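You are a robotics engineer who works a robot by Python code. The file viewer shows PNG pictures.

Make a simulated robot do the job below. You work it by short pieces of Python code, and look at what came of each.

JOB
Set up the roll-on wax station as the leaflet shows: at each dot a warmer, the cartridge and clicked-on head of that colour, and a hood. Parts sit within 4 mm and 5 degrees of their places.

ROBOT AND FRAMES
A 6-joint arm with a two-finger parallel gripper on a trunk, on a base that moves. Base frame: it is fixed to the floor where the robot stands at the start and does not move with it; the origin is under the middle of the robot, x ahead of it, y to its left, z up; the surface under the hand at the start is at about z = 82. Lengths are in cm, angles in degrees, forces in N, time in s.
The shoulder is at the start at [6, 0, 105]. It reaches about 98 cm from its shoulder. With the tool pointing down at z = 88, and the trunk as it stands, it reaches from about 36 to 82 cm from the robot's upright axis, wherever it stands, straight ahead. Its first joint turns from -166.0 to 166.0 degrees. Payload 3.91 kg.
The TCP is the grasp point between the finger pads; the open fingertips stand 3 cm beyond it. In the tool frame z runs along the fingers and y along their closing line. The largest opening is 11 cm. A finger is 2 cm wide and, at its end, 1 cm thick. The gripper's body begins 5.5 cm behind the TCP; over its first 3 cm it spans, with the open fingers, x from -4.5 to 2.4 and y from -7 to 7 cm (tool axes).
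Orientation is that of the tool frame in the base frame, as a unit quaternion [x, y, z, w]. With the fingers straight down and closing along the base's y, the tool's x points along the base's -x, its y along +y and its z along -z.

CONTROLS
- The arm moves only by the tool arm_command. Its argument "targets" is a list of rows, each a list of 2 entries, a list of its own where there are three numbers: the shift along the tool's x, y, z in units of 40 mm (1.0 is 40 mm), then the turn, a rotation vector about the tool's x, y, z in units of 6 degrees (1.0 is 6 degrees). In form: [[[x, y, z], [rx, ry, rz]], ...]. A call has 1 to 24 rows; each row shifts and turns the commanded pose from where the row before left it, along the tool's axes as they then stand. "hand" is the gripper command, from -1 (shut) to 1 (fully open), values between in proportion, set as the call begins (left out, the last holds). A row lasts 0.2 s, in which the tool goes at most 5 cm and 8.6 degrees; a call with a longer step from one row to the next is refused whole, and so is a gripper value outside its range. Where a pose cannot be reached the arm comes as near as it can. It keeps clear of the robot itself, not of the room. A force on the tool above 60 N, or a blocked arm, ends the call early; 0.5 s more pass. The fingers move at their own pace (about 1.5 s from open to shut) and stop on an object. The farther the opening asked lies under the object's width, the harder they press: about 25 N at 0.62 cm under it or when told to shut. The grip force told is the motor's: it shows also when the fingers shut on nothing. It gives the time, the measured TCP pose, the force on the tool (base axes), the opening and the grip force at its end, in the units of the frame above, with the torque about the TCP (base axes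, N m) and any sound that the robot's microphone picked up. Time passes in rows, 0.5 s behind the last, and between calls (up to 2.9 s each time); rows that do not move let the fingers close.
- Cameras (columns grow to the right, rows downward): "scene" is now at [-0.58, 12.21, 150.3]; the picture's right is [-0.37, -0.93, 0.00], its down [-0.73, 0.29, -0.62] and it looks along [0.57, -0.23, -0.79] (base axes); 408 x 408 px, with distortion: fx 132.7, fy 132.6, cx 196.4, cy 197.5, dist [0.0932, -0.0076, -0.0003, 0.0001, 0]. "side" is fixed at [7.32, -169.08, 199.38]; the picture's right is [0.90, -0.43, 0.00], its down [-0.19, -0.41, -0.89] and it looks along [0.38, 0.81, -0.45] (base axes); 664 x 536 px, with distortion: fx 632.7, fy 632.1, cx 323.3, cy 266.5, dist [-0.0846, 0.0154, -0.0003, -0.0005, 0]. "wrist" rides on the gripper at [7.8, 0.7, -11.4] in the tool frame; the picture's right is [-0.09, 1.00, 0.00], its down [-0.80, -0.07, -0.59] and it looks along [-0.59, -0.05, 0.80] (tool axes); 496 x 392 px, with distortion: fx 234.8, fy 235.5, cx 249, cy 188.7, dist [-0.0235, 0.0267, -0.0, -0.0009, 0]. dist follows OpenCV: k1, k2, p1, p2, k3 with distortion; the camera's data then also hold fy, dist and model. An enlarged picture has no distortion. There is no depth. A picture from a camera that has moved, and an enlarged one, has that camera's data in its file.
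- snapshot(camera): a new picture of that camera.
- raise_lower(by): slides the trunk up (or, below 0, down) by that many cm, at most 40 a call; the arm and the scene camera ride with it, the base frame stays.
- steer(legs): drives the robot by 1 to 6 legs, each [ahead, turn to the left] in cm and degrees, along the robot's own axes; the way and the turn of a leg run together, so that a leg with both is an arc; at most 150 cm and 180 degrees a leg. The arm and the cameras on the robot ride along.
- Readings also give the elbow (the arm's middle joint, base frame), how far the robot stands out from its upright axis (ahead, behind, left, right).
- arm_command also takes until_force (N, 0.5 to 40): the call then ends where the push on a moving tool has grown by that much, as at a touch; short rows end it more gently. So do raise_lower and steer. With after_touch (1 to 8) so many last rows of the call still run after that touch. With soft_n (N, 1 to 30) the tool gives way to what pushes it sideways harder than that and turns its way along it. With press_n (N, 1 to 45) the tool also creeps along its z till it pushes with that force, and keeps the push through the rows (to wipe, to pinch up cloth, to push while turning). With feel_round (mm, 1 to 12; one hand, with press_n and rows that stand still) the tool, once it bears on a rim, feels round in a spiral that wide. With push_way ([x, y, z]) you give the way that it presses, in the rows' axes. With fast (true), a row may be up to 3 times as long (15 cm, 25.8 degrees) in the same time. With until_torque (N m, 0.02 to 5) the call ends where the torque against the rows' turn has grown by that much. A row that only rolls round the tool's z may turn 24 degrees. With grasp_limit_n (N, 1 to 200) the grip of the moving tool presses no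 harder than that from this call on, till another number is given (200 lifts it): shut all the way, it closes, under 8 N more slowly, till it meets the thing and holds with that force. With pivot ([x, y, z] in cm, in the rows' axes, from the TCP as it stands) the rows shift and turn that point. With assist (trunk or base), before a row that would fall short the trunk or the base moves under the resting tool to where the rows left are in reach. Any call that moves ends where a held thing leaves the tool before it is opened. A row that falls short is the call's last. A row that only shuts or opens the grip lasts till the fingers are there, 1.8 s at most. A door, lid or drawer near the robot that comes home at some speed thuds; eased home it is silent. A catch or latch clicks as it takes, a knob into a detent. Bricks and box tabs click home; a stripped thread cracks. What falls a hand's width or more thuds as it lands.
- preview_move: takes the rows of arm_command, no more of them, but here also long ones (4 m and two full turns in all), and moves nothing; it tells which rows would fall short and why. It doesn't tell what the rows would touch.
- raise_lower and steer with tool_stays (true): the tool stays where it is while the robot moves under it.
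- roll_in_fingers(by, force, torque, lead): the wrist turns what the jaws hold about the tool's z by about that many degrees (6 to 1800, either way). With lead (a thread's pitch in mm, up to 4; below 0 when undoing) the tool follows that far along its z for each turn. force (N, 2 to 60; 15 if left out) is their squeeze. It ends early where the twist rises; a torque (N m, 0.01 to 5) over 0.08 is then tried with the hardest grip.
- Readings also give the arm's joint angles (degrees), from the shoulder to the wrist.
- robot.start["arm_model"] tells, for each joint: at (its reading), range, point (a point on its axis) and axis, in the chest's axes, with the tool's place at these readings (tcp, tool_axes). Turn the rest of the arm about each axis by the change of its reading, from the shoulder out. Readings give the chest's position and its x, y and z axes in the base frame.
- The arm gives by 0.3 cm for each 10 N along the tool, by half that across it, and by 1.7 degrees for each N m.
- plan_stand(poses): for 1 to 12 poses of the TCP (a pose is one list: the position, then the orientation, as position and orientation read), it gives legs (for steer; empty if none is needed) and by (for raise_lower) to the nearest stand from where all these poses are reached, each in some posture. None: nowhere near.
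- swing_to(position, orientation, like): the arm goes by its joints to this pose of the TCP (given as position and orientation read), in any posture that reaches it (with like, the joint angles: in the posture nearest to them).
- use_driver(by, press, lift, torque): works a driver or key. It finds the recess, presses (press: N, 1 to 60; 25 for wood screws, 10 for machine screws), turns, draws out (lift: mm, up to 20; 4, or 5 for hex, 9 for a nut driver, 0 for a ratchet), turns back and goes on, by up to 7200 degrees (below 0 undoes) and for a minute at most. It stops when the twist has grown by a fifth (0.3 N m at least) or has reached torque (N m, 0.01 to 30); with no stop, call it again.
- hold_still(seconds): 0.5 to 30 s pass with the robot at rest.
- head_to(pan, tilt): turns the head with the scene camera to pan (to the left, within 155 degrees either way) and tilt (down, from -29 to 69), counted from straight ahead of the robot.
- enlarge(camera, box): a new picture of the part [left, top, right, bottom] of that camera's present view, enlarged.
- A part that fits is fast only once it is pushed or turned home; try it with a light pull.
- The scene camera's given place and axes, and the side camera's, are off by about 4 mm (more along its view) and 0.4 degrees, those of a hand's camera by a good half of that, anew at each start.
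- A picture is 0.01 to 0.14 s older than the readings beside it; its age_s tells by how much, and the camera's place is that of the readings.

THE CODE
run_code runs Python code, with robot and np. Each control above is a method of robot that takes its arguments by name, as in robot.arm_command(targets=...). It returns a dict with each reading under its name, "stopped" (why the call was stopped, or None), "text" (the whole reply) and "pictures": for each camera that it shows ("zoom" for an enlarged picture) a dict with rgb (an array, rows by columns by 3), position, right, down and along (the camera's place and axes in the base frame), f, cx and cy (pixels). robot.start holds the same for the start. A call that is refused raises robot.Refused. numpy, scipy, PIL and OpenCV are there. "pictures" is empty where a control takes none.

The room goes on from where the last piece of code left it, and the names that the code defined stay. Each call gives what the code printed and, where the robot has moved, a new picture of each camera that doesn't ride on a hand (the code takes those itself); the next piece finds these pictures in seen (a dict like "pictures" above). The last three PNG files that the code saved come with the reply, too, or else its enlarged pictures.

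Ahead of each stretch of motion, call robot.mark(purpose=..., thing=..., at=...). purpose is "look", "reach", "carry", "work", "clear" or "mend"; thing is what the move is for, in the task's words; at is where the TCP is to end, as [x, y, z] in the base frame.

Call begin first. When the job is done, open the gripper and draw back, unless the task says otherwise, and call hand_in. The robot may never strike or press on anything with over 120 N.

Request:
begin()

```text
The code runs in /workdir/runs/start0.
clock: 0.0
position: [26.14, -38.99, 112.56]
orientation: [0.0, 1.0, 0.0, 0.0]
ft_force: [-0.6, -0.2, -0.8]
ft_torque: [-0.02, 0.02, -0.01]
opening: 10.99
finger_force: 0.1
joint angles: [62.7, 6.7, 0.0, 106.6, 0.0, 66.6, -62.7]
elbow: [9.93, -7.44, 144.23]
trunk travel left (down, up): [-47.5, 13.5]
robot x, y, heading: [0.21, -0.13, -0.1]
stands out: [31.4, 26.0, 26.3, 46.0]
chest position: [-0.14, -0.01, 104.87]
chest axes: [[1.0, 0.0001, 0.0], [-0.0001, 1.0, 0.0], [0.0, 0.0, 1.0]]
head pan, tilt: [-21.5, 51.9]
at 0 s; pictures: scene, side
```

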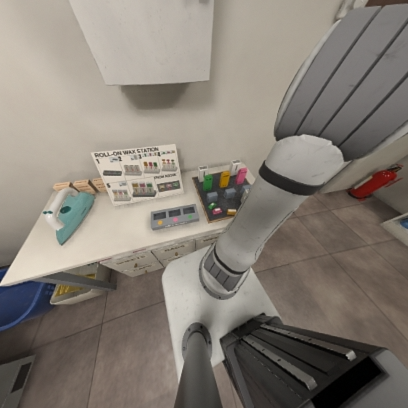

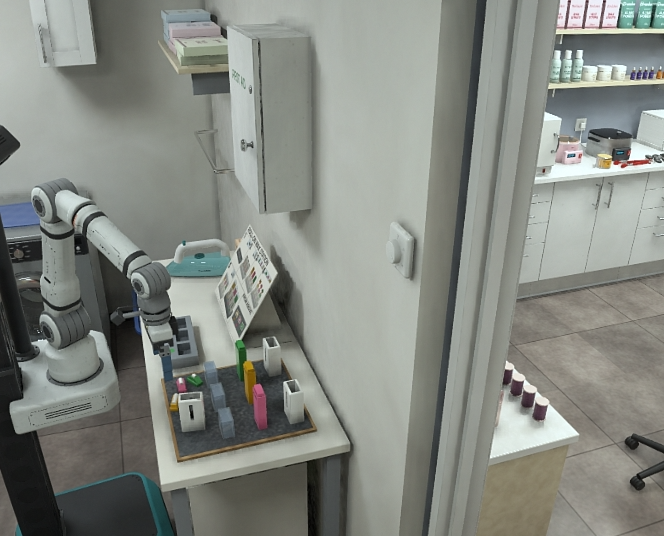

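```python
from PIL import Image
import cv2
def sv(p,name,scale=1):
    im=Image.fromarray(p['rgb'])
    if scale!=1: im=im.resize((int(im.width*scale),int(im.height*scale)),Image.LANCZOS)
    im.save(name)
print(robot.start.keys())
print(robot.start['arm_model'])
r=robot.enlarge(camera='scene',box=[88,130,188,215]); z1=r['pictures']['zoom']; print(r['text']); print(z1['rgb'].shape, {k:v for k,v in z1.items() if k!='rgb'})
sv(z1,'a.png')
r=robot.enlarge(camera='scene',box=[180,150,265,235]); z2=r['pictures']['zoom']; sv(z2,'b.png')
r=robot.enlarge(camera='side',box=[140,300,330,470]); z3=r['pictures']['zoom']; sv(z3,'c.png')
```

```text
dict_keys(['stopped', 'text', 'clock', 'position', 'orientation', 'ft_force', 'ft_torque', 'opening', 'finger_force', 'joint angles', 'elbow', 'trunk travel left (down, up)', 'robot x, y, heading', 'stands out', 'chest position', 'chest axes', 'head pan, tilt', 'pictures', 'arm_model'])
{'at': [62.73, 6.73, 0.0, 106.63, -0.01, 66.64, -62.72], 'range': [[-164.0, 164.0], [-84.0, 118.0], [0.0, 0.0], [2.0, 147.0], [-164.0, 164.0], [-115.0, 115.0], [-172.0, 172.0]], 'point': [[6.0, 0.0, -15.98], [6.0, 0.0, 0.02], [6.64, -1.25, 11.93], [9.87, -7.5, 39.3], [15.53, -18.5, 38.07], [26.12, -39.03, 28.1], [26.12, -39.03, 21.1]], 'axis': [[0.0, 0.0, -1.0], [0.8889, 0.4582, 0.0], [0.0, 0.0, 0.0], [0.8889, 0.4582, 0.0], [0.4206, -0.816, -0.3964], [0.8888, 0.4582, -0.0001], [0.0, -0.0001, -1.0]], 'slides': [False, False, False, False, False, False, False], 'tcp': [26.12, -39.03, 7.6], 'tool_axes': [[-1.0, 0.0001, 0.0], [0.0001, 1.0, -0.0001], [0.0, -0.0001, -1.0]]}
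4.31 times; it has an f, cx and cy of its own
(408, 408, 3) {'position': array([ -0.58,  12.21, 150.3 ]), 'right': array([-0.3665, -0.9304,  0.    ]), 'down': array([-0.7324,  0.2885, -0.6167]), 'along': array([ 0.5738, -0.226 , -0.7872]), 'f': 572.6, 'cx': 443.4, 'cy': 308.6, 'age_s': 0.079}
at 0 s; pictures: a.png, b.png, c.png
```

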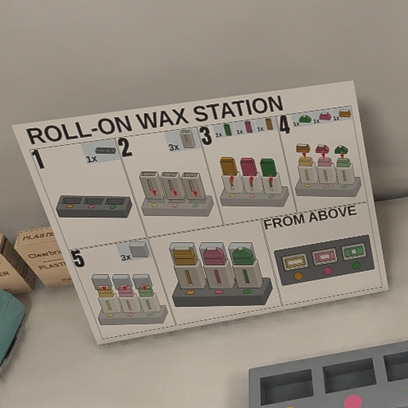

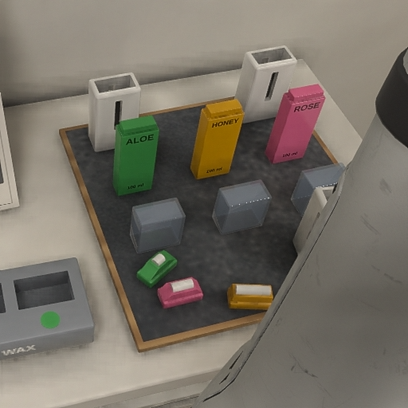

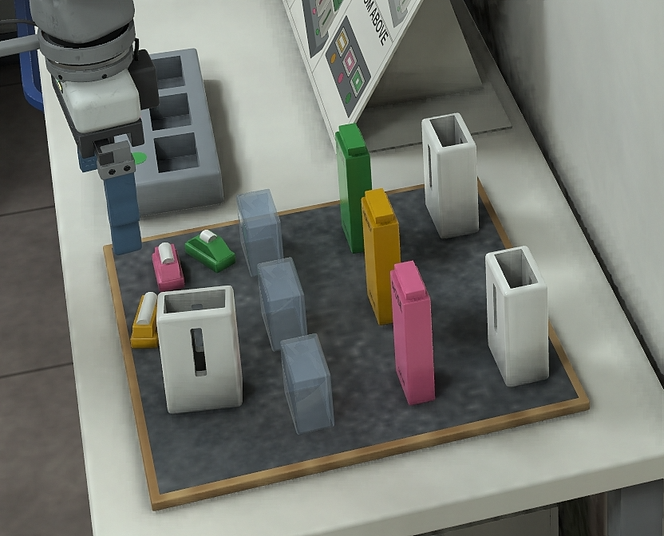

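```python
def zoom(cam,box,name=None,scale=1):
    r=robot.enlarge(camera=cam,box=box); z=r['pictures']['zoom']
    if name: sv(z,name,scale)
    return z
za=zoom('scene',[88,135,148,195],'a.png',2.4)
zb=zoom('scene',[128,135,188,195],'b.png',2.4)
zc=zoom('scene',[103,160,163,220],'c.png',2.4)
print(za['f'])
```

```text
928.8
at 0 s; pictures: a.png, b.png, c.png
```

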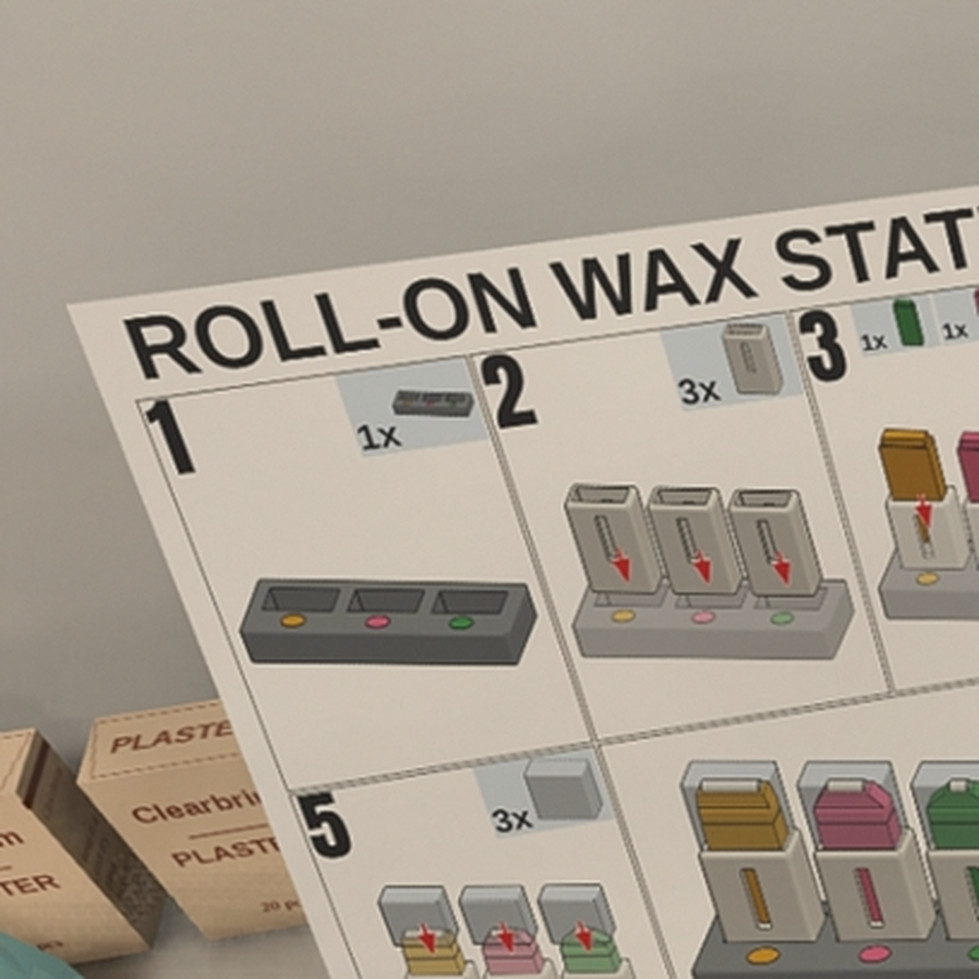

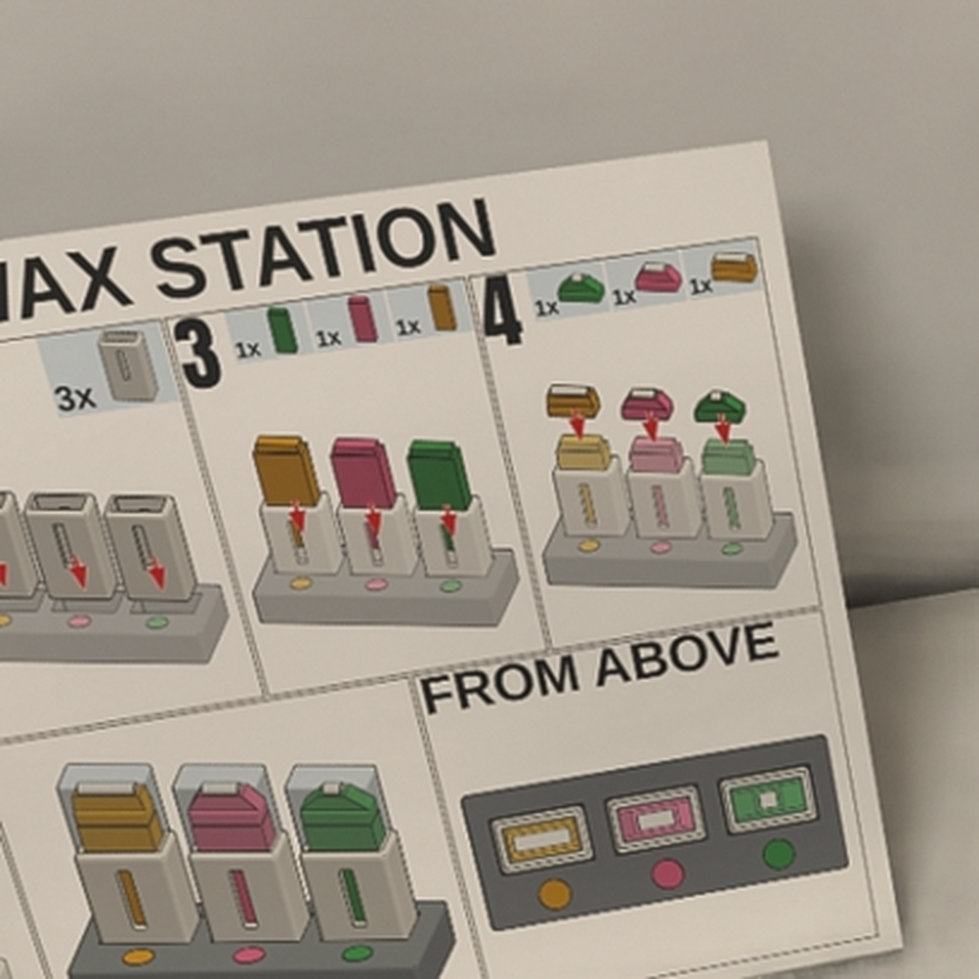

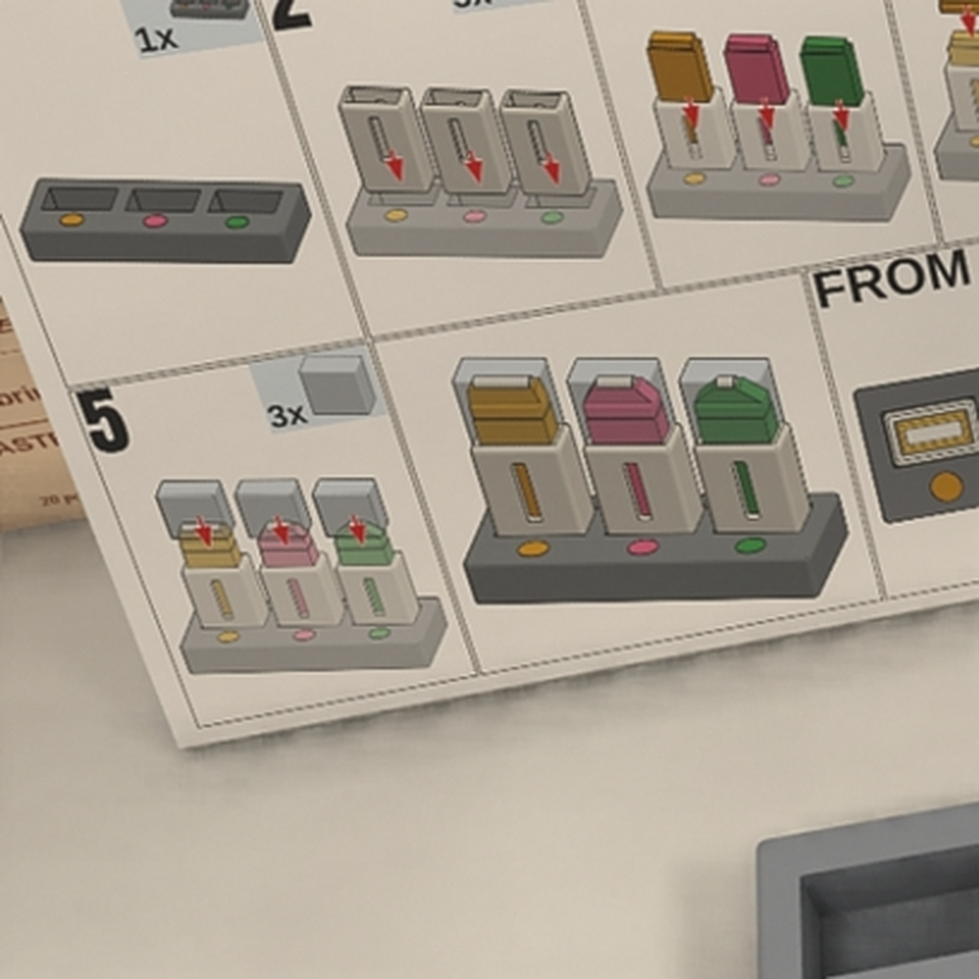

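```python
zbase=zoom('scene',[143,185,207,249],'a.png',2.4)
zsb=zoom('side',[140,290,251,380],'b.png',1.5)
w0=robot.snapshot(camera='wrist')['pictures']['wrist']; sv(w0,'c.png',2)
print({k:v for k,v in w0.items() if k!='rgb'})
print({k:v for k,v in zbase.items() if k!='rgb'})
print({k:v for k,v in zsb.items() if k!='rgb'})
```

```text
{'position': array([ 18.36, -38.37, 123.9 ]), 'right': array([ 0.0883,  0.9961, -0.0016]), 'down': array([ 0.8012, -0.0701,  0.5942]), 'along': array([ 0.5918, -0.0537, -0.8042]), 'f': 234.8, 'cx': 249.0, 'cy': 188.7, 'fy': 235.5, 'dist': array([-0.0235,  0.0267, -0.    , -0.0009,  0.    ]), 'model': 'radial', 'age_s': 0.089}
{'position': array([ -0.58,  12.21, 150.3 ]), 'right': array([-0.3665, -0.9304,  0.    ]), 'down': array([-0.7324,  0.2885, -0.6167]), 'along': array([ 0.5738, -0.226 , -0.7872]), 'f': 854.6, 'cx': 339.0, 'cy': 80.4, 'age_s': 0.079}
{'position': array([   7.32, -169.08,  199.38]), 'right': array([ 0.9042, -0.4271,  0.    ]), 'down': array([-0.1927, -0.408 , -0.8924]), 'along': array([ 0.3812,  0.8069, -0.4513]), 'f': 3721.4, 'cx': 1089.0, 'cy': -138.7, 'age_s': 0.069}
at 0 s; pictures: a.png, b.png, c.png
```

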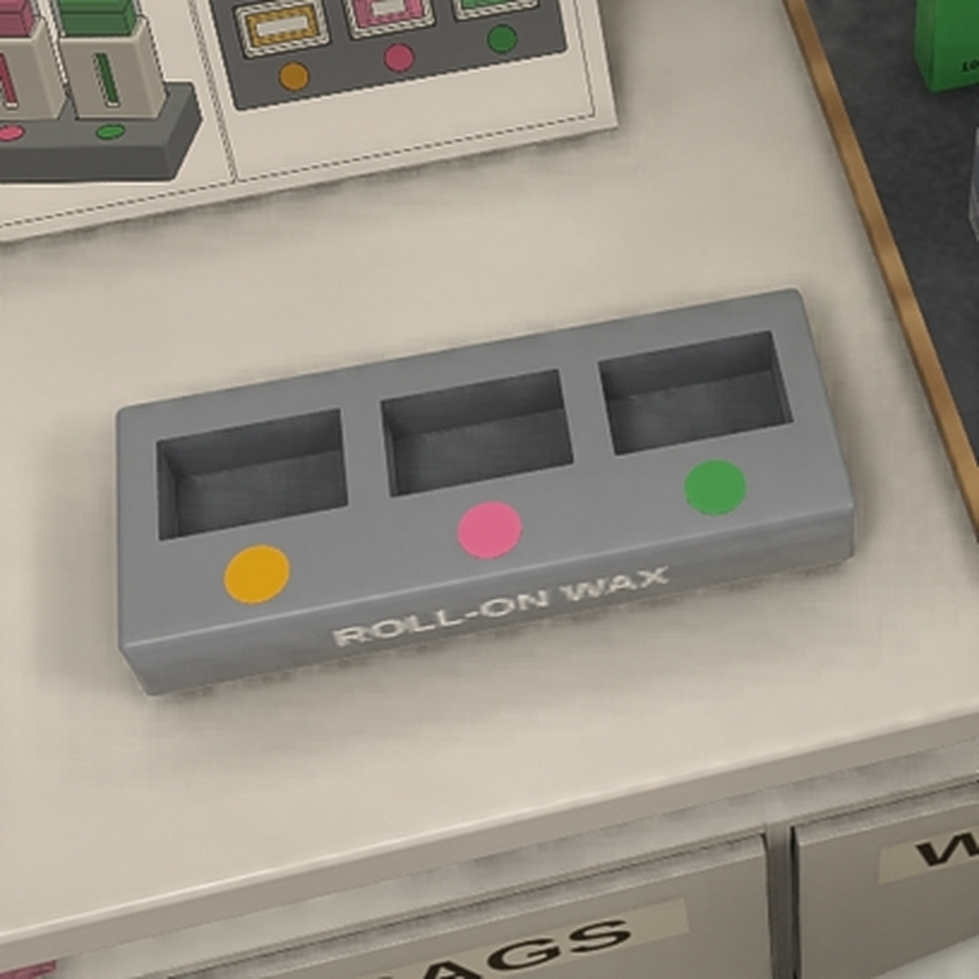

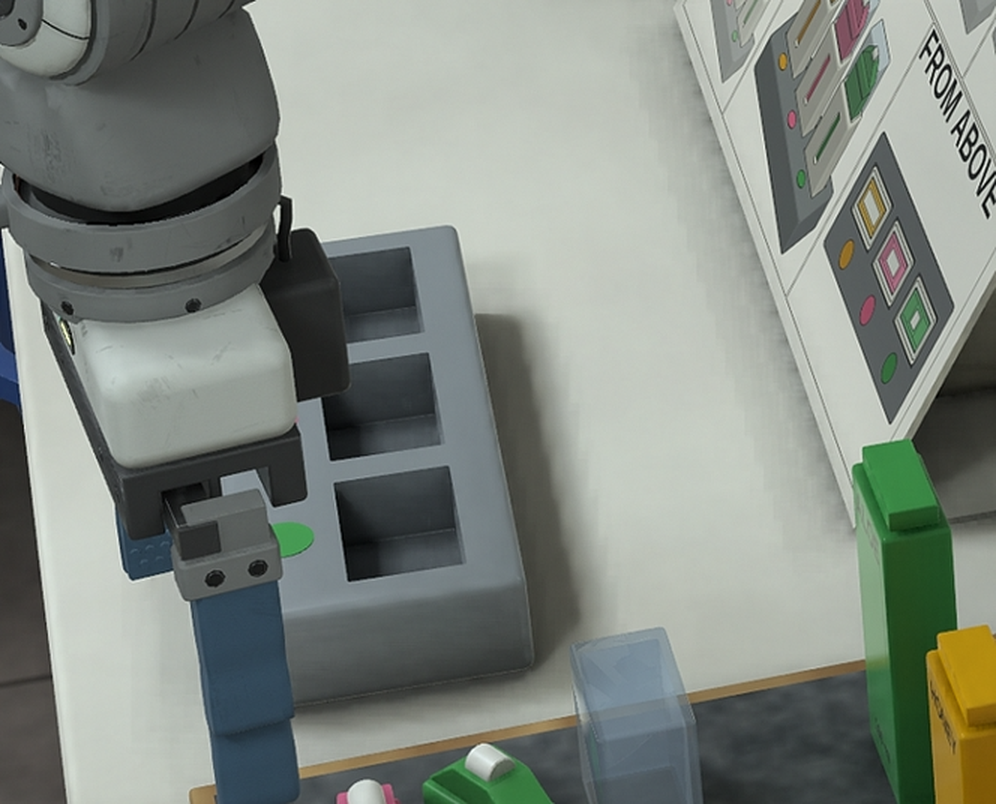

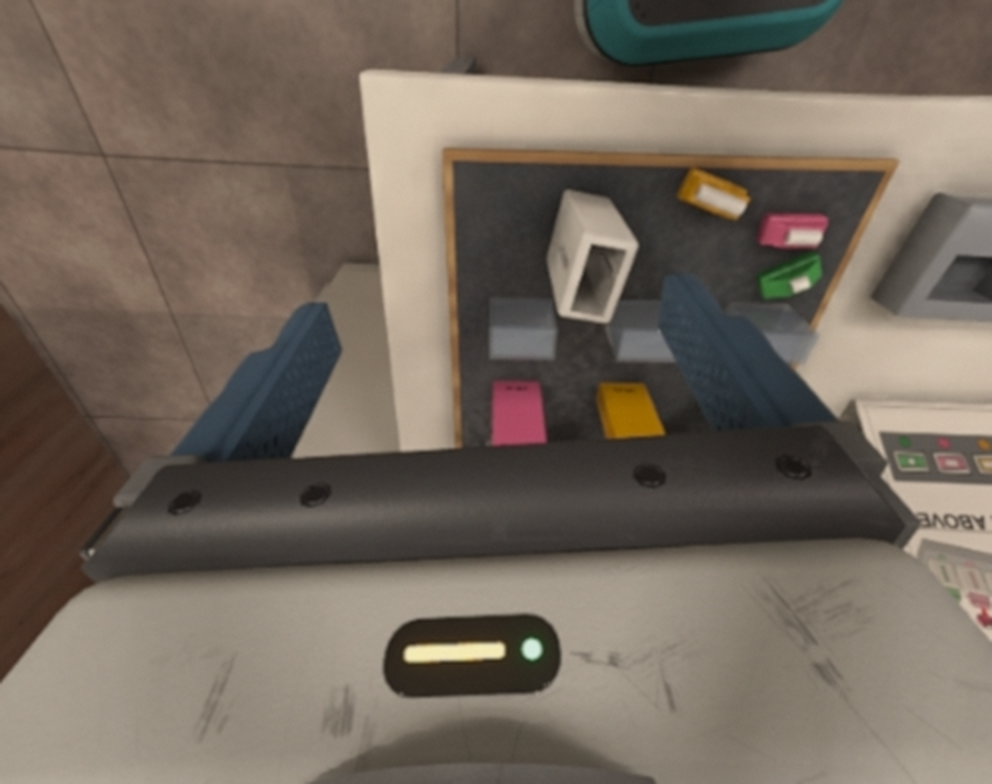

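```python
from scipy.spatial.transform import Rotation as Rot
from scipy.optimize import least_squares
np.set_printoptions(precision=3,suppress=True,linewidth=150)
def camR(p):
    M=np.array([p['right'],p['down'],p['along']],float)
    U,_,Vt=np.linalg.svd(M); return U@Vt
def proj(p,X):
    X=np.atleast_2d(np.array(X,float)); c=(X-p['position'])@camR(p).T
    x=c[:,0]/c[:,2]; y=c[:,1]/c[:,2]
    if 'dist' in p and p['dist'] is not None:
        k1,k2,p1,p2,k3=p['dist']; r2=x*x+y*y; s=1+k1*r2+k2*r2**2+k3*r2**3
        x,y=x*s+2*p1*x*y+p2*(r2+2*x*x), y*s+p1*(r2+2*y*y)+2*p2*x*y
    return np.stack([p['f']*x+p['cx'],p.get('fy',p['f'])*y+p['cy']],1)
def ray(p,u,v):
    if 'dist' in p and p['dist'] is not None:
        K=np.array([[p['f'],0,p['cx']],[0,p.get('fy',p['f']),p['cy']],[0,0,1]])
        x,y=cv2.undistortPoints(np.array([[[u,v]]],float),K,np.array(p['dist'],float))[0,0]
    else: x,y=(u-p['cx'])/p['f'],(v-p['cy'])/p['f']
    d=camR(p).T@np.array([x,y,1.]); return np.array(p['position'],float),d/np.linalg.norm(d)
def onz(p,u,v,z,s=1):
    o,d=ray(p,(u+.5)/s-.5,(v+.5)/s-.5); return o+d*(z-o[2])/d[2]
def tri(obs):
    A=np.zeros((3,3));b=np.zeros(3);rs=[]
    for p,u,v,s in obs:
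        o,d=ray(p,(u+.5)/s-.5,(v+.5)/s-.5); M=np.eye(3)-np.outer(d,d);A+=M;b+=M@o;rs.append((o,M))
    X=np.linalg.solve(A,b); return X,[round(float(np.linalg.norm(M@(X-o))),2) for o,M in rs]
# base pocket corners
print(tri([(zbase,771,331,2.4),(zsb,466,563,1.5)]))
print(tri([(zbase,793,422,2.4),(zsb,347,581,1.5)]))
print(tri([(zbase,599,361,2.4),(zsb,450,465,1.5)]))
print(tri([(zbase,615,455,2.4),(zsb,334,482,1.5)]))
print(tri([(zbase,558,369,2.4),(zsb,445,444,1.5)]))
print(tri([(zbase,381,401,2.4),(zsb,430,353,1.5)]))
print(tri([(zbase,340,408,2.4),(zsb,425,332,1.5)]))
print(tri([(zbase,157,441,2.4),(zsb,410,247,1.5)]))
print('bottom',tri([(zbase,853,555,2.4),(zsb,270,707,1.5)]))
S1=zoom('side',[155,355,266,445],'a.png',1.6)
S2=zoom('side',[210,325,321,415],'b.png',1.6)
S3=zoom('side',[210,370,321,460],'c.png',1.6)
```

```text
(array([40.483, -2.414, 85.646]), [0.42, 0.42])
(array([36.404, -1.736, 85.652]), [0.43, 0.43])
(array([41.588,  4.062, 85.603]), [0.44, 0.44])
(array([37.498,  4.77 , 85.587]), [0.43, 0.43])
(array([41.81 ,  5.592, 85.562]), [0.46, 0.46])
(array([42.909, 12.099, 85.474]), [0.47, 0.47])
(array([43.111, 13.579, 85.525]), [0.48, 0.48])
(array([44.194, 20.123, 85.435]), [0.52, 0.52])
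bottom (array([32.823, -2.574, 81.63 ]), [0.15, 0.15])
at 0 s; pictures: a.png, b.png, c.png
```

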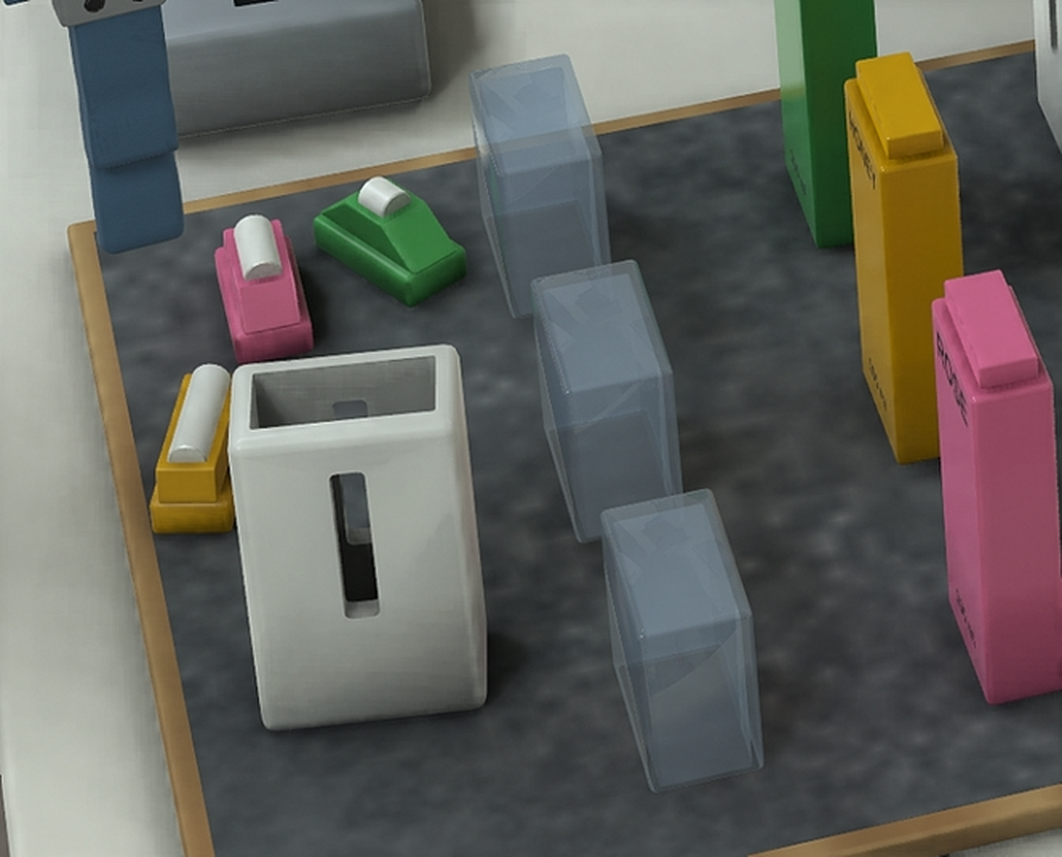

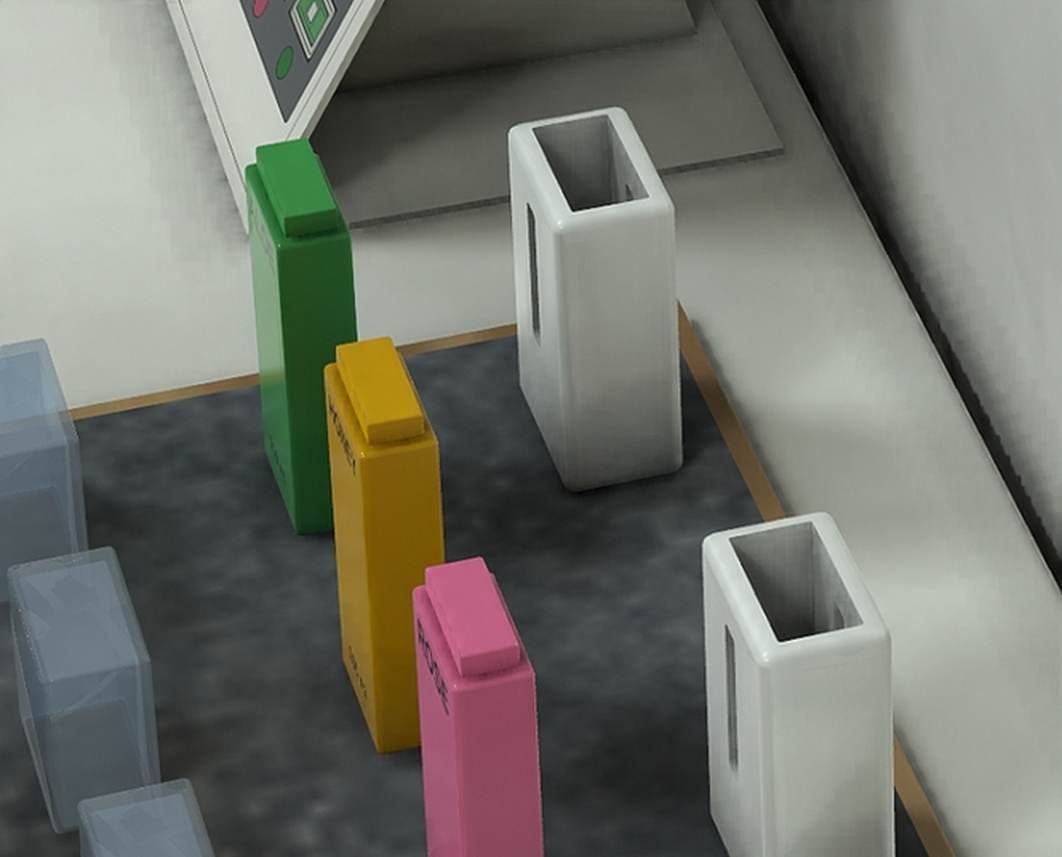

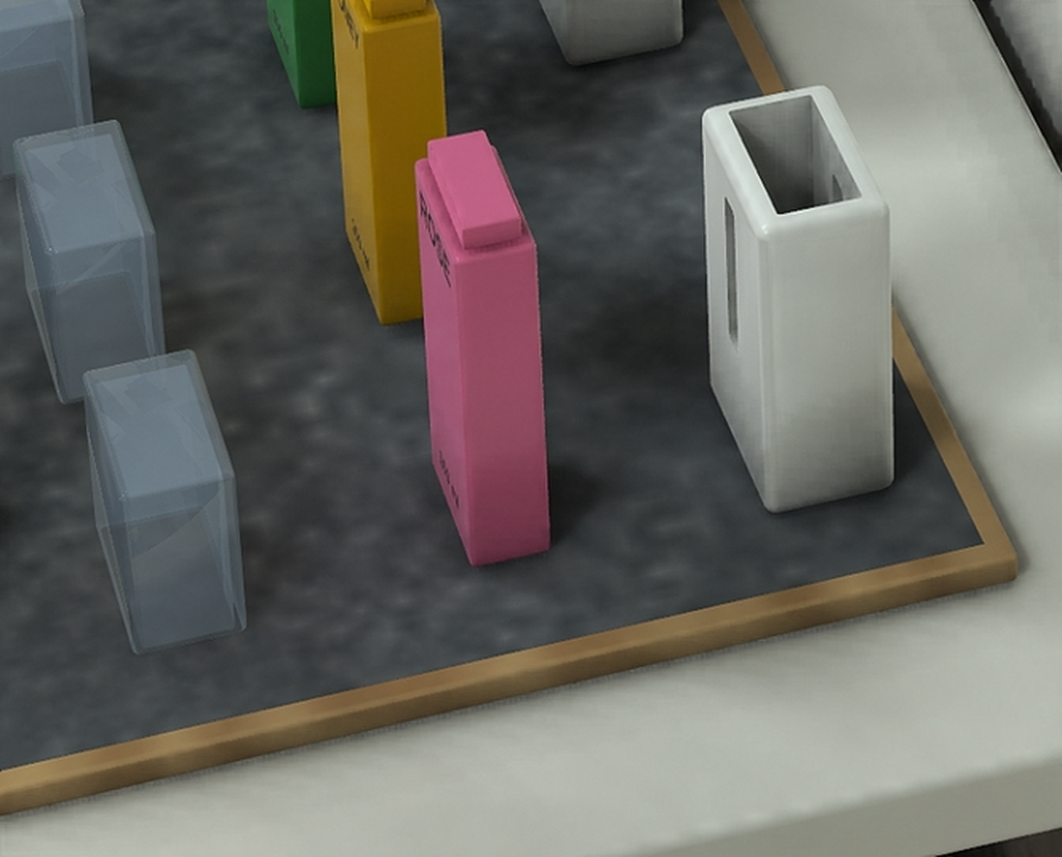

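```python
C1=zoom('scene',[188,153,256,221],'a.png',2.5)
W1=zoom('wrist',[235,80,350,185],'b.png',2)
W2=zoom('wrist',[325,70,440,170],'c.png',2)
print(C1['f'],W1['f'],W2['f'])
```

```text
801.7 864.5 907.7
at 0 s; pictures: a.png, b.png, c.png
```

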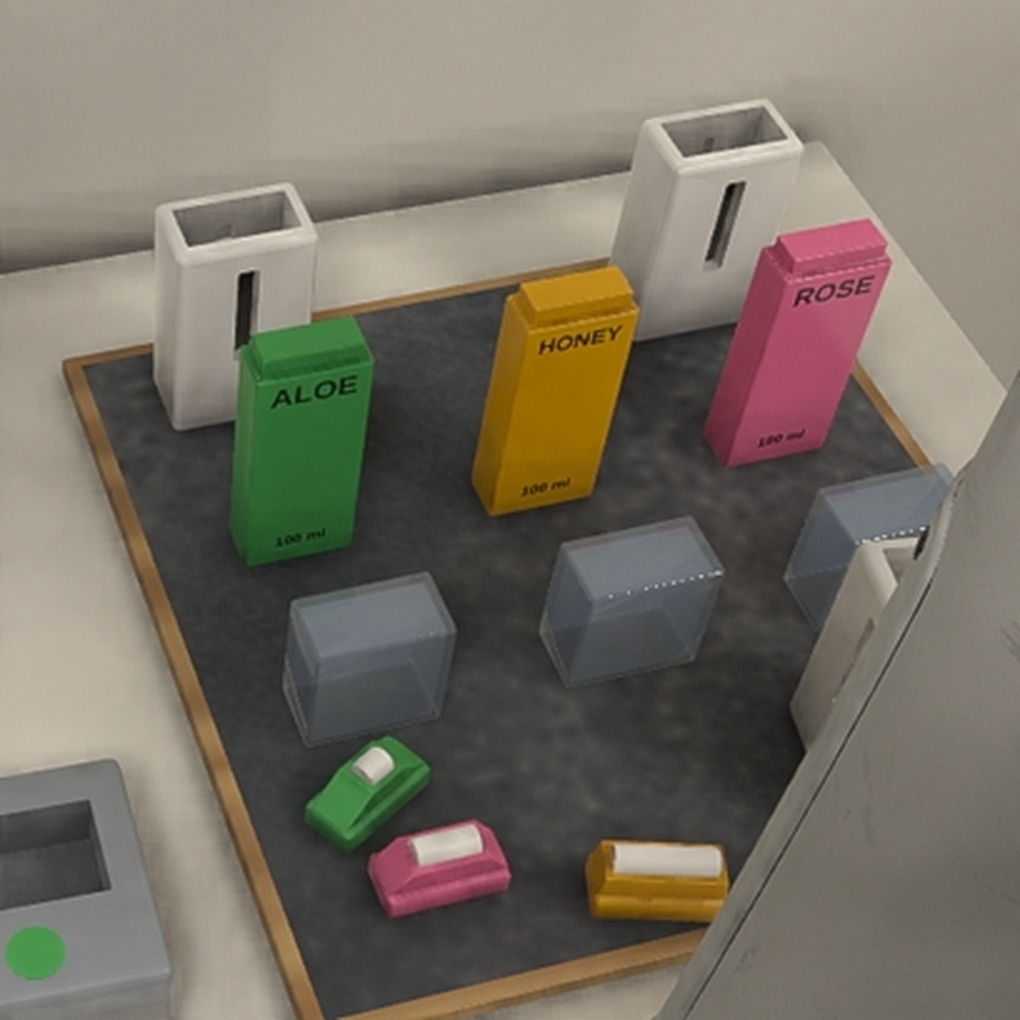

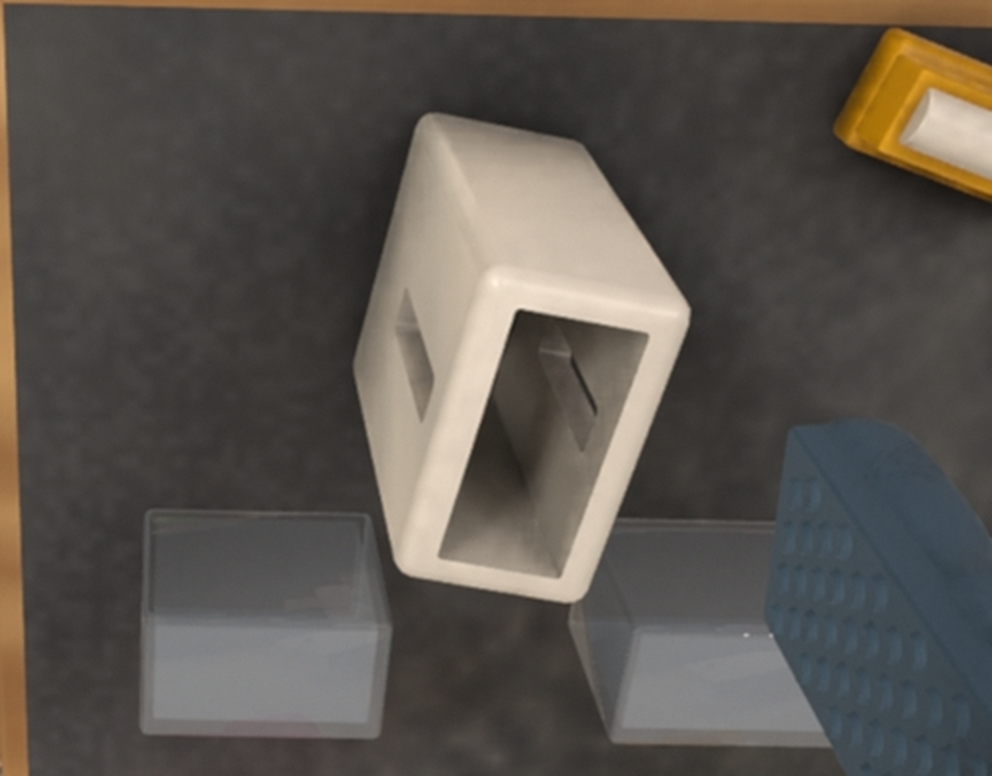

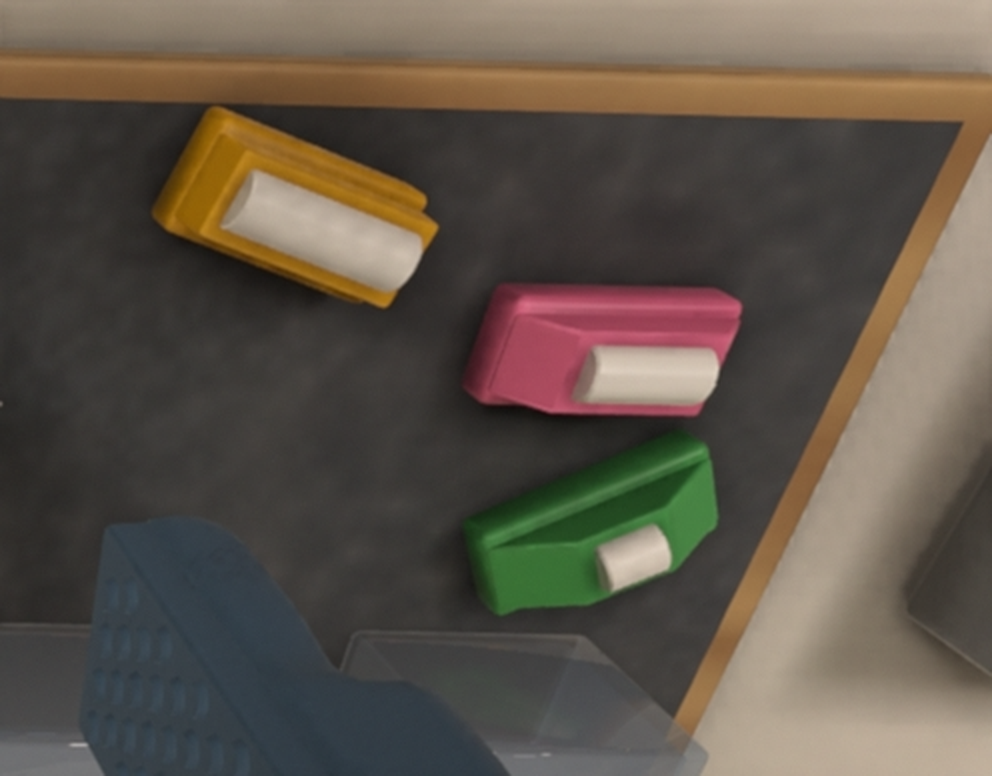

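```python
P={}
P['wA']=[[(S1,251,375,1.6),(W1,650,334,2)],[(S1,436,356,1.6),(W1,561,578,2)],[(S1,434,411,1.6),(W1,439,558,2)],[(S1,250,431,1.6),(W1,517,310,2)]]
P['wB']=[[(S2,532,127,1.6),(C1,187,248,2.5)],[(S2,608,114,1.6),(C1,171,211,2.5)],[(S2,649,197,1.6),(C1,285,191,2.5)],[(S2,571,212,1.6),(C1,301,227,2.5)]]
P['wC']=[[(S2,729,537,1.6),(C1,685,158,2.5)],[(S2,811,521,1.6),(C1,662,126,2.5)],[(S2,863,625,1.6),(C1,762,107,2.5)],[(S2,779,642,1.6),(C1,788,138,2.5)]]
P['cG']=[[(S2,257,147,1.6),(C1,261,362,2.5)],[(S2,308,139,1.6),(C1,252,335,2.5)],[(S2,336,209,1.6),(C1,352,316,2.5)],[(S2,284,218,1.6),(C1,365,343,2.5)]]
P['cY']=[[(S2,336,346,1.6),(C1,534,308,2.5)],[(S2,391,337,1.6),(C1,520,283,2.5)],[(S2,424,416,1.6),(C1,616,266,2.5)],[(S2,368,426,1.6),(C1,632,290,2.5)]]
P['cP']=[[(S2,426,568,1.6),(C1,794,260,2.5)],[(S2,483,557,1.6),(C1,778,236,2.5)],[(S2,521,646,1.6),(C1,868,219,2.5)],[(S2,461,657,1.6),(C1,887,242,2.5)]]
P['h1']=[[(S1,470,72,1.6),(C1,315,660,2.5)],[(S1,567,54,1.6),(C1,292,602,2.5)],[(S1,602,152,1.6),(C1,429,571,2.5)],[(S1,499,172,1.6),(C1,457,630,2.5)]]
P['h2']=[[(S1,531,281,1.6),(C1,590,600,2.5)],[(S1,635,260,1.6),(C1,560,544,2.5)],[(S1,673,372,1.6),(C1,691,516,2.5)],[(S1,564,393,1.6),(C1,725,571,2.5)]]
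P['h3']=[[(S1,601,511,1.6),(W1,391,625,2)],[(S1,710,489,1.6),(W1,380,739,2)],[(S1,752,613,1.6),(W1,140,735,2)],[(S1,640,637,1.6),(W1,141,617,2)]]
P['rollers']=[[(S1,383,192,1.6),(C1,374,764,2.5),(W2,634,558,2)],[(S1,257,243,1.6),(C1,447,844,2.5),(W2,652,375,2)],[(S1,199,409,1.6),(C1,668,859,2.5),(W2,328,231,2)]]
P['tray']=[[(S1,94,232,1.6),(W2,963,122,2)]]
for k,v in P.items():
    X=[tri(o) for o in v]; A=np.array([x[0] for x in X])
    print(k,'centre',A.mean(0),[x[1][0] for x in X])
    if len(v)==4: print('   sides',[round(np.linalg.norm(A[i]-A[(i+1)%4]),2) for i in range(4)],'yaw',np.degrees(np.arctan2(*(A[1]-A[0]+A[2]-A[3])[1::-1])),np.degrees(np.arctan2(*(A[1]+A[0]-A[2]-A[3])[1::-1]))-90)
    else: print(A)
```

```text
wA centre [ 32.779 -32.763  93.004] [0.46, 0.45, 0.46, 0.45]
   sides [np.float64(5.17), np.float64(2.54), np.float64(5.11), np.float64(2.51)] yaw -16.62525678932928 -15.34203916977252
wB centre [ 61.862 -17.526  93.137] [0.51, 0.52, 0.49, 0.52]
   sides [np.float64(2.54), np.float64(5.21), np.float64(2.51), np.float64(5.16)] yaw -7.153416176174598 -6.738976795007815
wC centre [ 59.29  -40.543  93.263] [0.42, 0.41, 0.45, 0.46]
   sides [np.float64(2.47), np.float64(5.05), np.float64(2.49), np.float64(5.11)] yaw -5.746642251957723 -5.735650040077047
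cG centre [ 52.432 -16.522  94.572] [0.51, 0.49, 0.48, 0.48]
   sides [np.float64(1.61), np.float64(4.24), np.float64(1.64), np.float64(4.34)] yaw -8.637029025574936 -7.035082953375323
cY centre [ 51.173 -28.06   94.66 ] [0.5, 0.47, 0.44, 0.48]
   sides [np.float64(1.66), np.float64(4.26), np.float64(1.66), np.float64(4.3)] yaw -7.253612187691437 -6.451750999640055
cP centre [ 49.882 -39.554  94.714] [0.43, 0.39, 0.39, 0.43]
   sides [np.float64(1.62), np.float64(4.23), np.float64(1.68), np.float64(4.28)] yaw -7.47453718801265 -6.087694570399805
h1 centre [ 42.953 -15.514  88.32 ] [0.45, 0.42, 0.38, 0.4]
   sides [np.float64(3.1), np.float64(5.84), np.float64(3.22), np.float64(5.87)] yaw -6.753324204087577 -6.416992595924995
h2 centre [ 41.68  -27.032  88.365] [0.45, 0.41, 0.38, 0.41]
   sides [np.float64(3.16), np.float64(5.84), np.float64(3.23), np.float64(5.85)] yaw -6.32167677171645 -6.422483737543885
h3 centre [ 40.472 -38.355  88.412] [0.44, 0.49, 0.44, 0.36]
   sides [np.float64(3.19), np.float64(5.89), np.float64(3.22), np.float64(5.86)] yaw -6.486667705418031 -6.3711584059757485
rollers centre [ 34.231 -16.601  85.468] [0.54, 0.5, 0.44]
[[ 38.35  -13.484  85.461]
 [ 33.999 -14.415  85.466]
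 [ 30.343 -21.905  85.476]]
tray centre [30.186 -6.977 81.883] [0.47]
[[30.186 -6.977 81.883]]
at 0 s; pictures: none, as the robot has not moved
```

```python
def Rpsi(psi):
    a=np.radians(psi); return np.array([[np.cos(a),np.sin(a),0],[np.sin(a),-np.cos(a),0],[0,0,-1.]]).T
def Q(psi): return list(Rot.from_matrix(Rpsi(psi)).as_quat())
poses=[[32.8,-32.8,92]+Q(164),[61.9,-17.5,92]+Q(263),[59.3,-40.5,92]+Q(263),[59.3,-40.5,110]+Q(263),[39,1.2,92]+Q(260.6),[39,1.2,110]+Q(260.6),[41.6,17.2,92]+Q(260.6),
 [34,-14.4,85.7]+Q(263),[34,-14.4,85.7]+Q(173),[30.3,-21.9,85.7]+Q(243),[38.3,-13.5,85.7]+Q(290),[38.3,-13.5,85.7]+Q(200)]
print(robot.plan_stand(poses=poses)['text'])
F1=zoom('side',[105,270,245,390],'a.png',1.5)
F2=zoom('wrist',[50,120,190,260],'b.png',1.6)
F3=zoom('wrist',[315,110,455,250],'c.png',1.6)
print(robot.start['position'],robot.start['orientation'])
r=robot.snapshot(camera='wrist'); print(r.keys()); print(r['text'])
```

```text
legs: [[0.0, -90.0], [7.5, 0.0], [0.0, 90.0]]
by: 10.0
[26.14, -38.99, 112.56] [0.0, 1.0, 0.0, 0.0]
dict_keys(['stopped', 'text', 'taken', 'pictures'])
taken
at 0 s; pictures: scene, side, a.png, b.png, c.png
```

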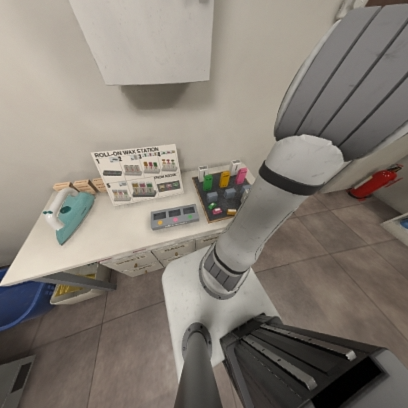

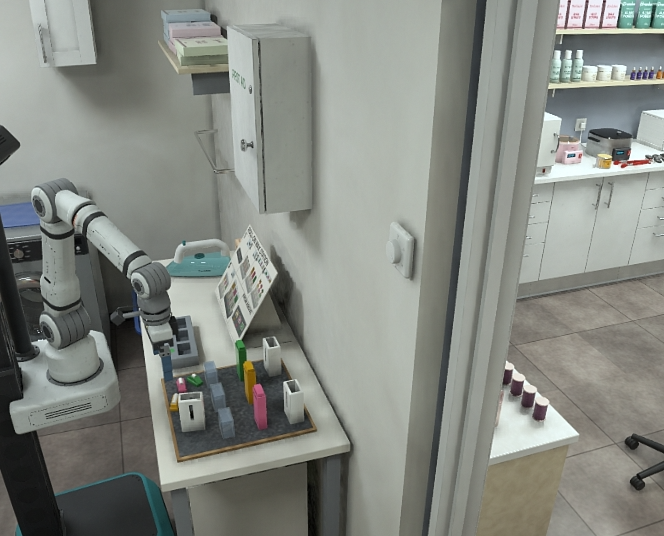

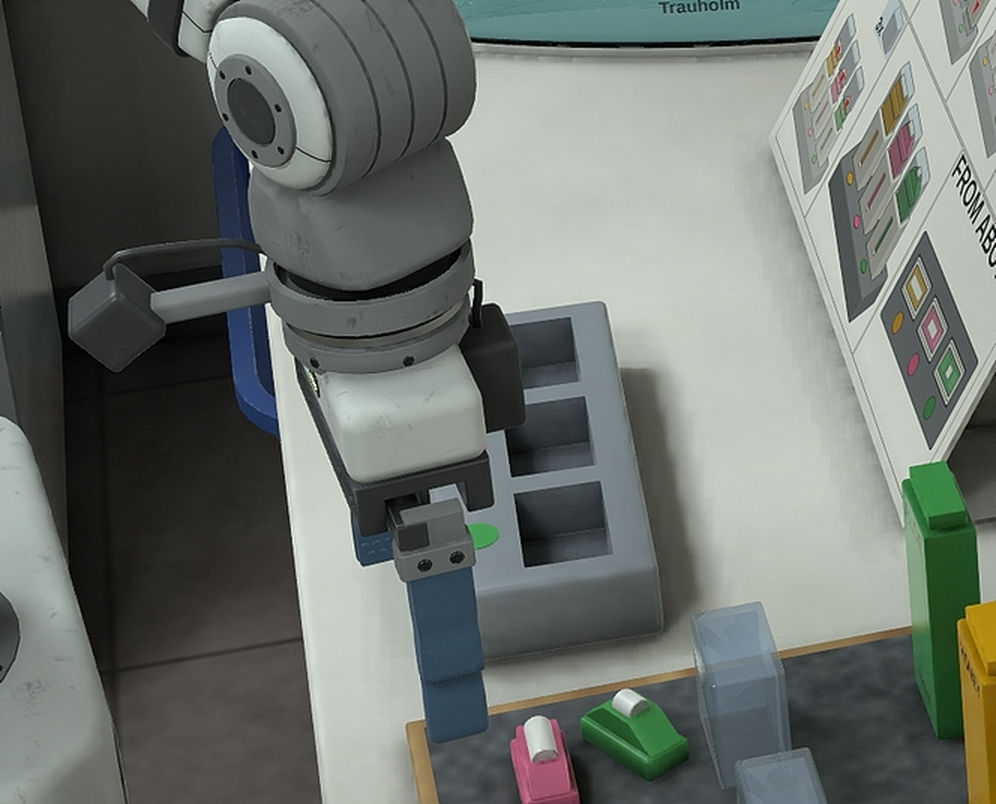

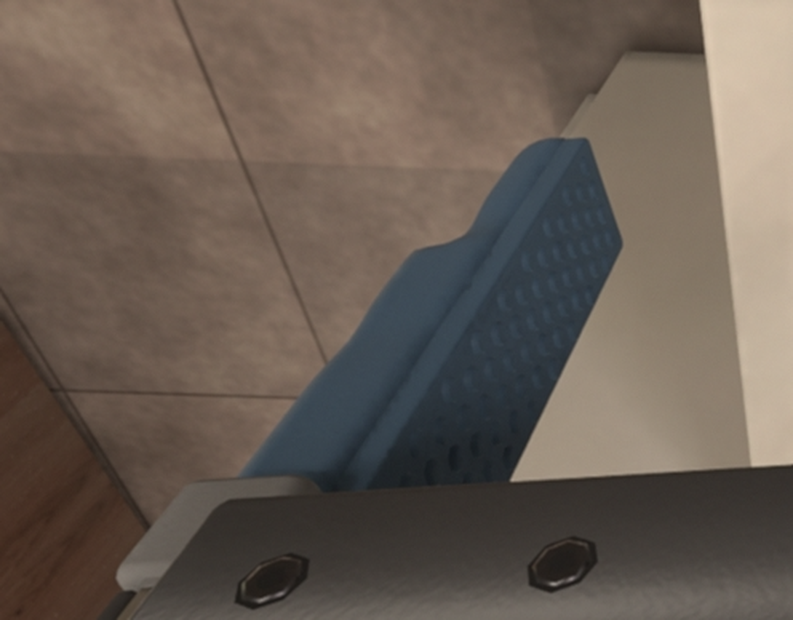

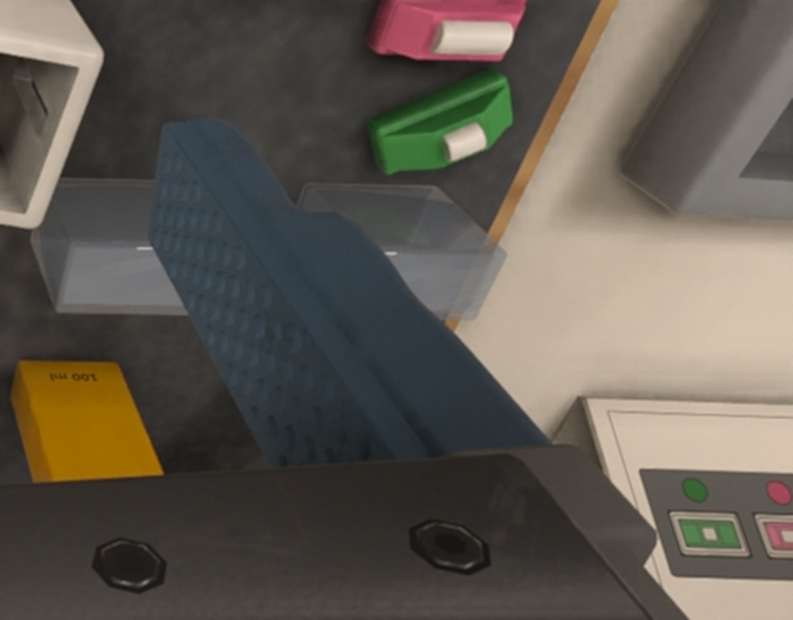

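```python
cmdP=np.array(robot.start['position'],float); cmdR=Rot.from_quat(robot.start['orientation']).as_matrix()
def rows_for(poses,p0=None,R0=None):
    p=cmdP.copy() if p0 is None else p0; R=cmdR.copy() if R0 is None else R0; rows=[]
    for q,S in poses:
        q=np.array(q,float)
        rows.append([list(map(float,R.T@(q-p)/4)),list(map(float,np.degrees(Rot.from_matrix(R.T@S).as_rotvec())/6))]); p,R=q,S
    return rows
for ps in poses:
    R=Rot.from_quat(ps[3:]).as_matrix()
    r=robot.preview_move(targets=rows_for([([40,-30,108],R),([ps[0],ps[1],106],R),(ps[:3],R)]))
    print(ps[:3],r['text'].replace('\n',' | '),'||',robot.plan_stand(poses=[ps])['text'].replace('\n',' '))
```

```text
[32.8, -32.8, 92] every row is in reach || legs: [] by: 0.0
[61.9, -17.5, 92] every row is in reach || legs: [] by: 0.0
[59.3, -40.5, 92] every row is in reach || legs: [[0.0, -90.0], [15.0, 0.0], [0.0, 90.0]] by: 0.0
[59.3, -40.5, 110] every row is in reach || legs: [[0.0, -90.0], [15.0, 0.0], [0.0, 90.0]] by: 10.0
[39, 1.2, 92] every row is in reach || legs: [] by: 0.0
[39, 1.2, 110] every row is in reach || legs: [] by: 0.0
[41.6, 17.2, 92] every row is in reach || legs: [] by: 0.0
[34, -14.4, 85.7] every row is in reach || legs: [] by: 0.0
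[34, -14.4, 85.7] every row is in reach || legs: [] by: 0.0
[30.3, -21.9, 85.7] every row is in reach || legs: [] by: 0.0
[38.3, -13.5, 85.7] every row is in reach || legs: [] by: 0.0
[38.3, -13.5, 85.7] every row is in reach || legs: [] by: 0.0
at 0 s; pictures: scene, side
```

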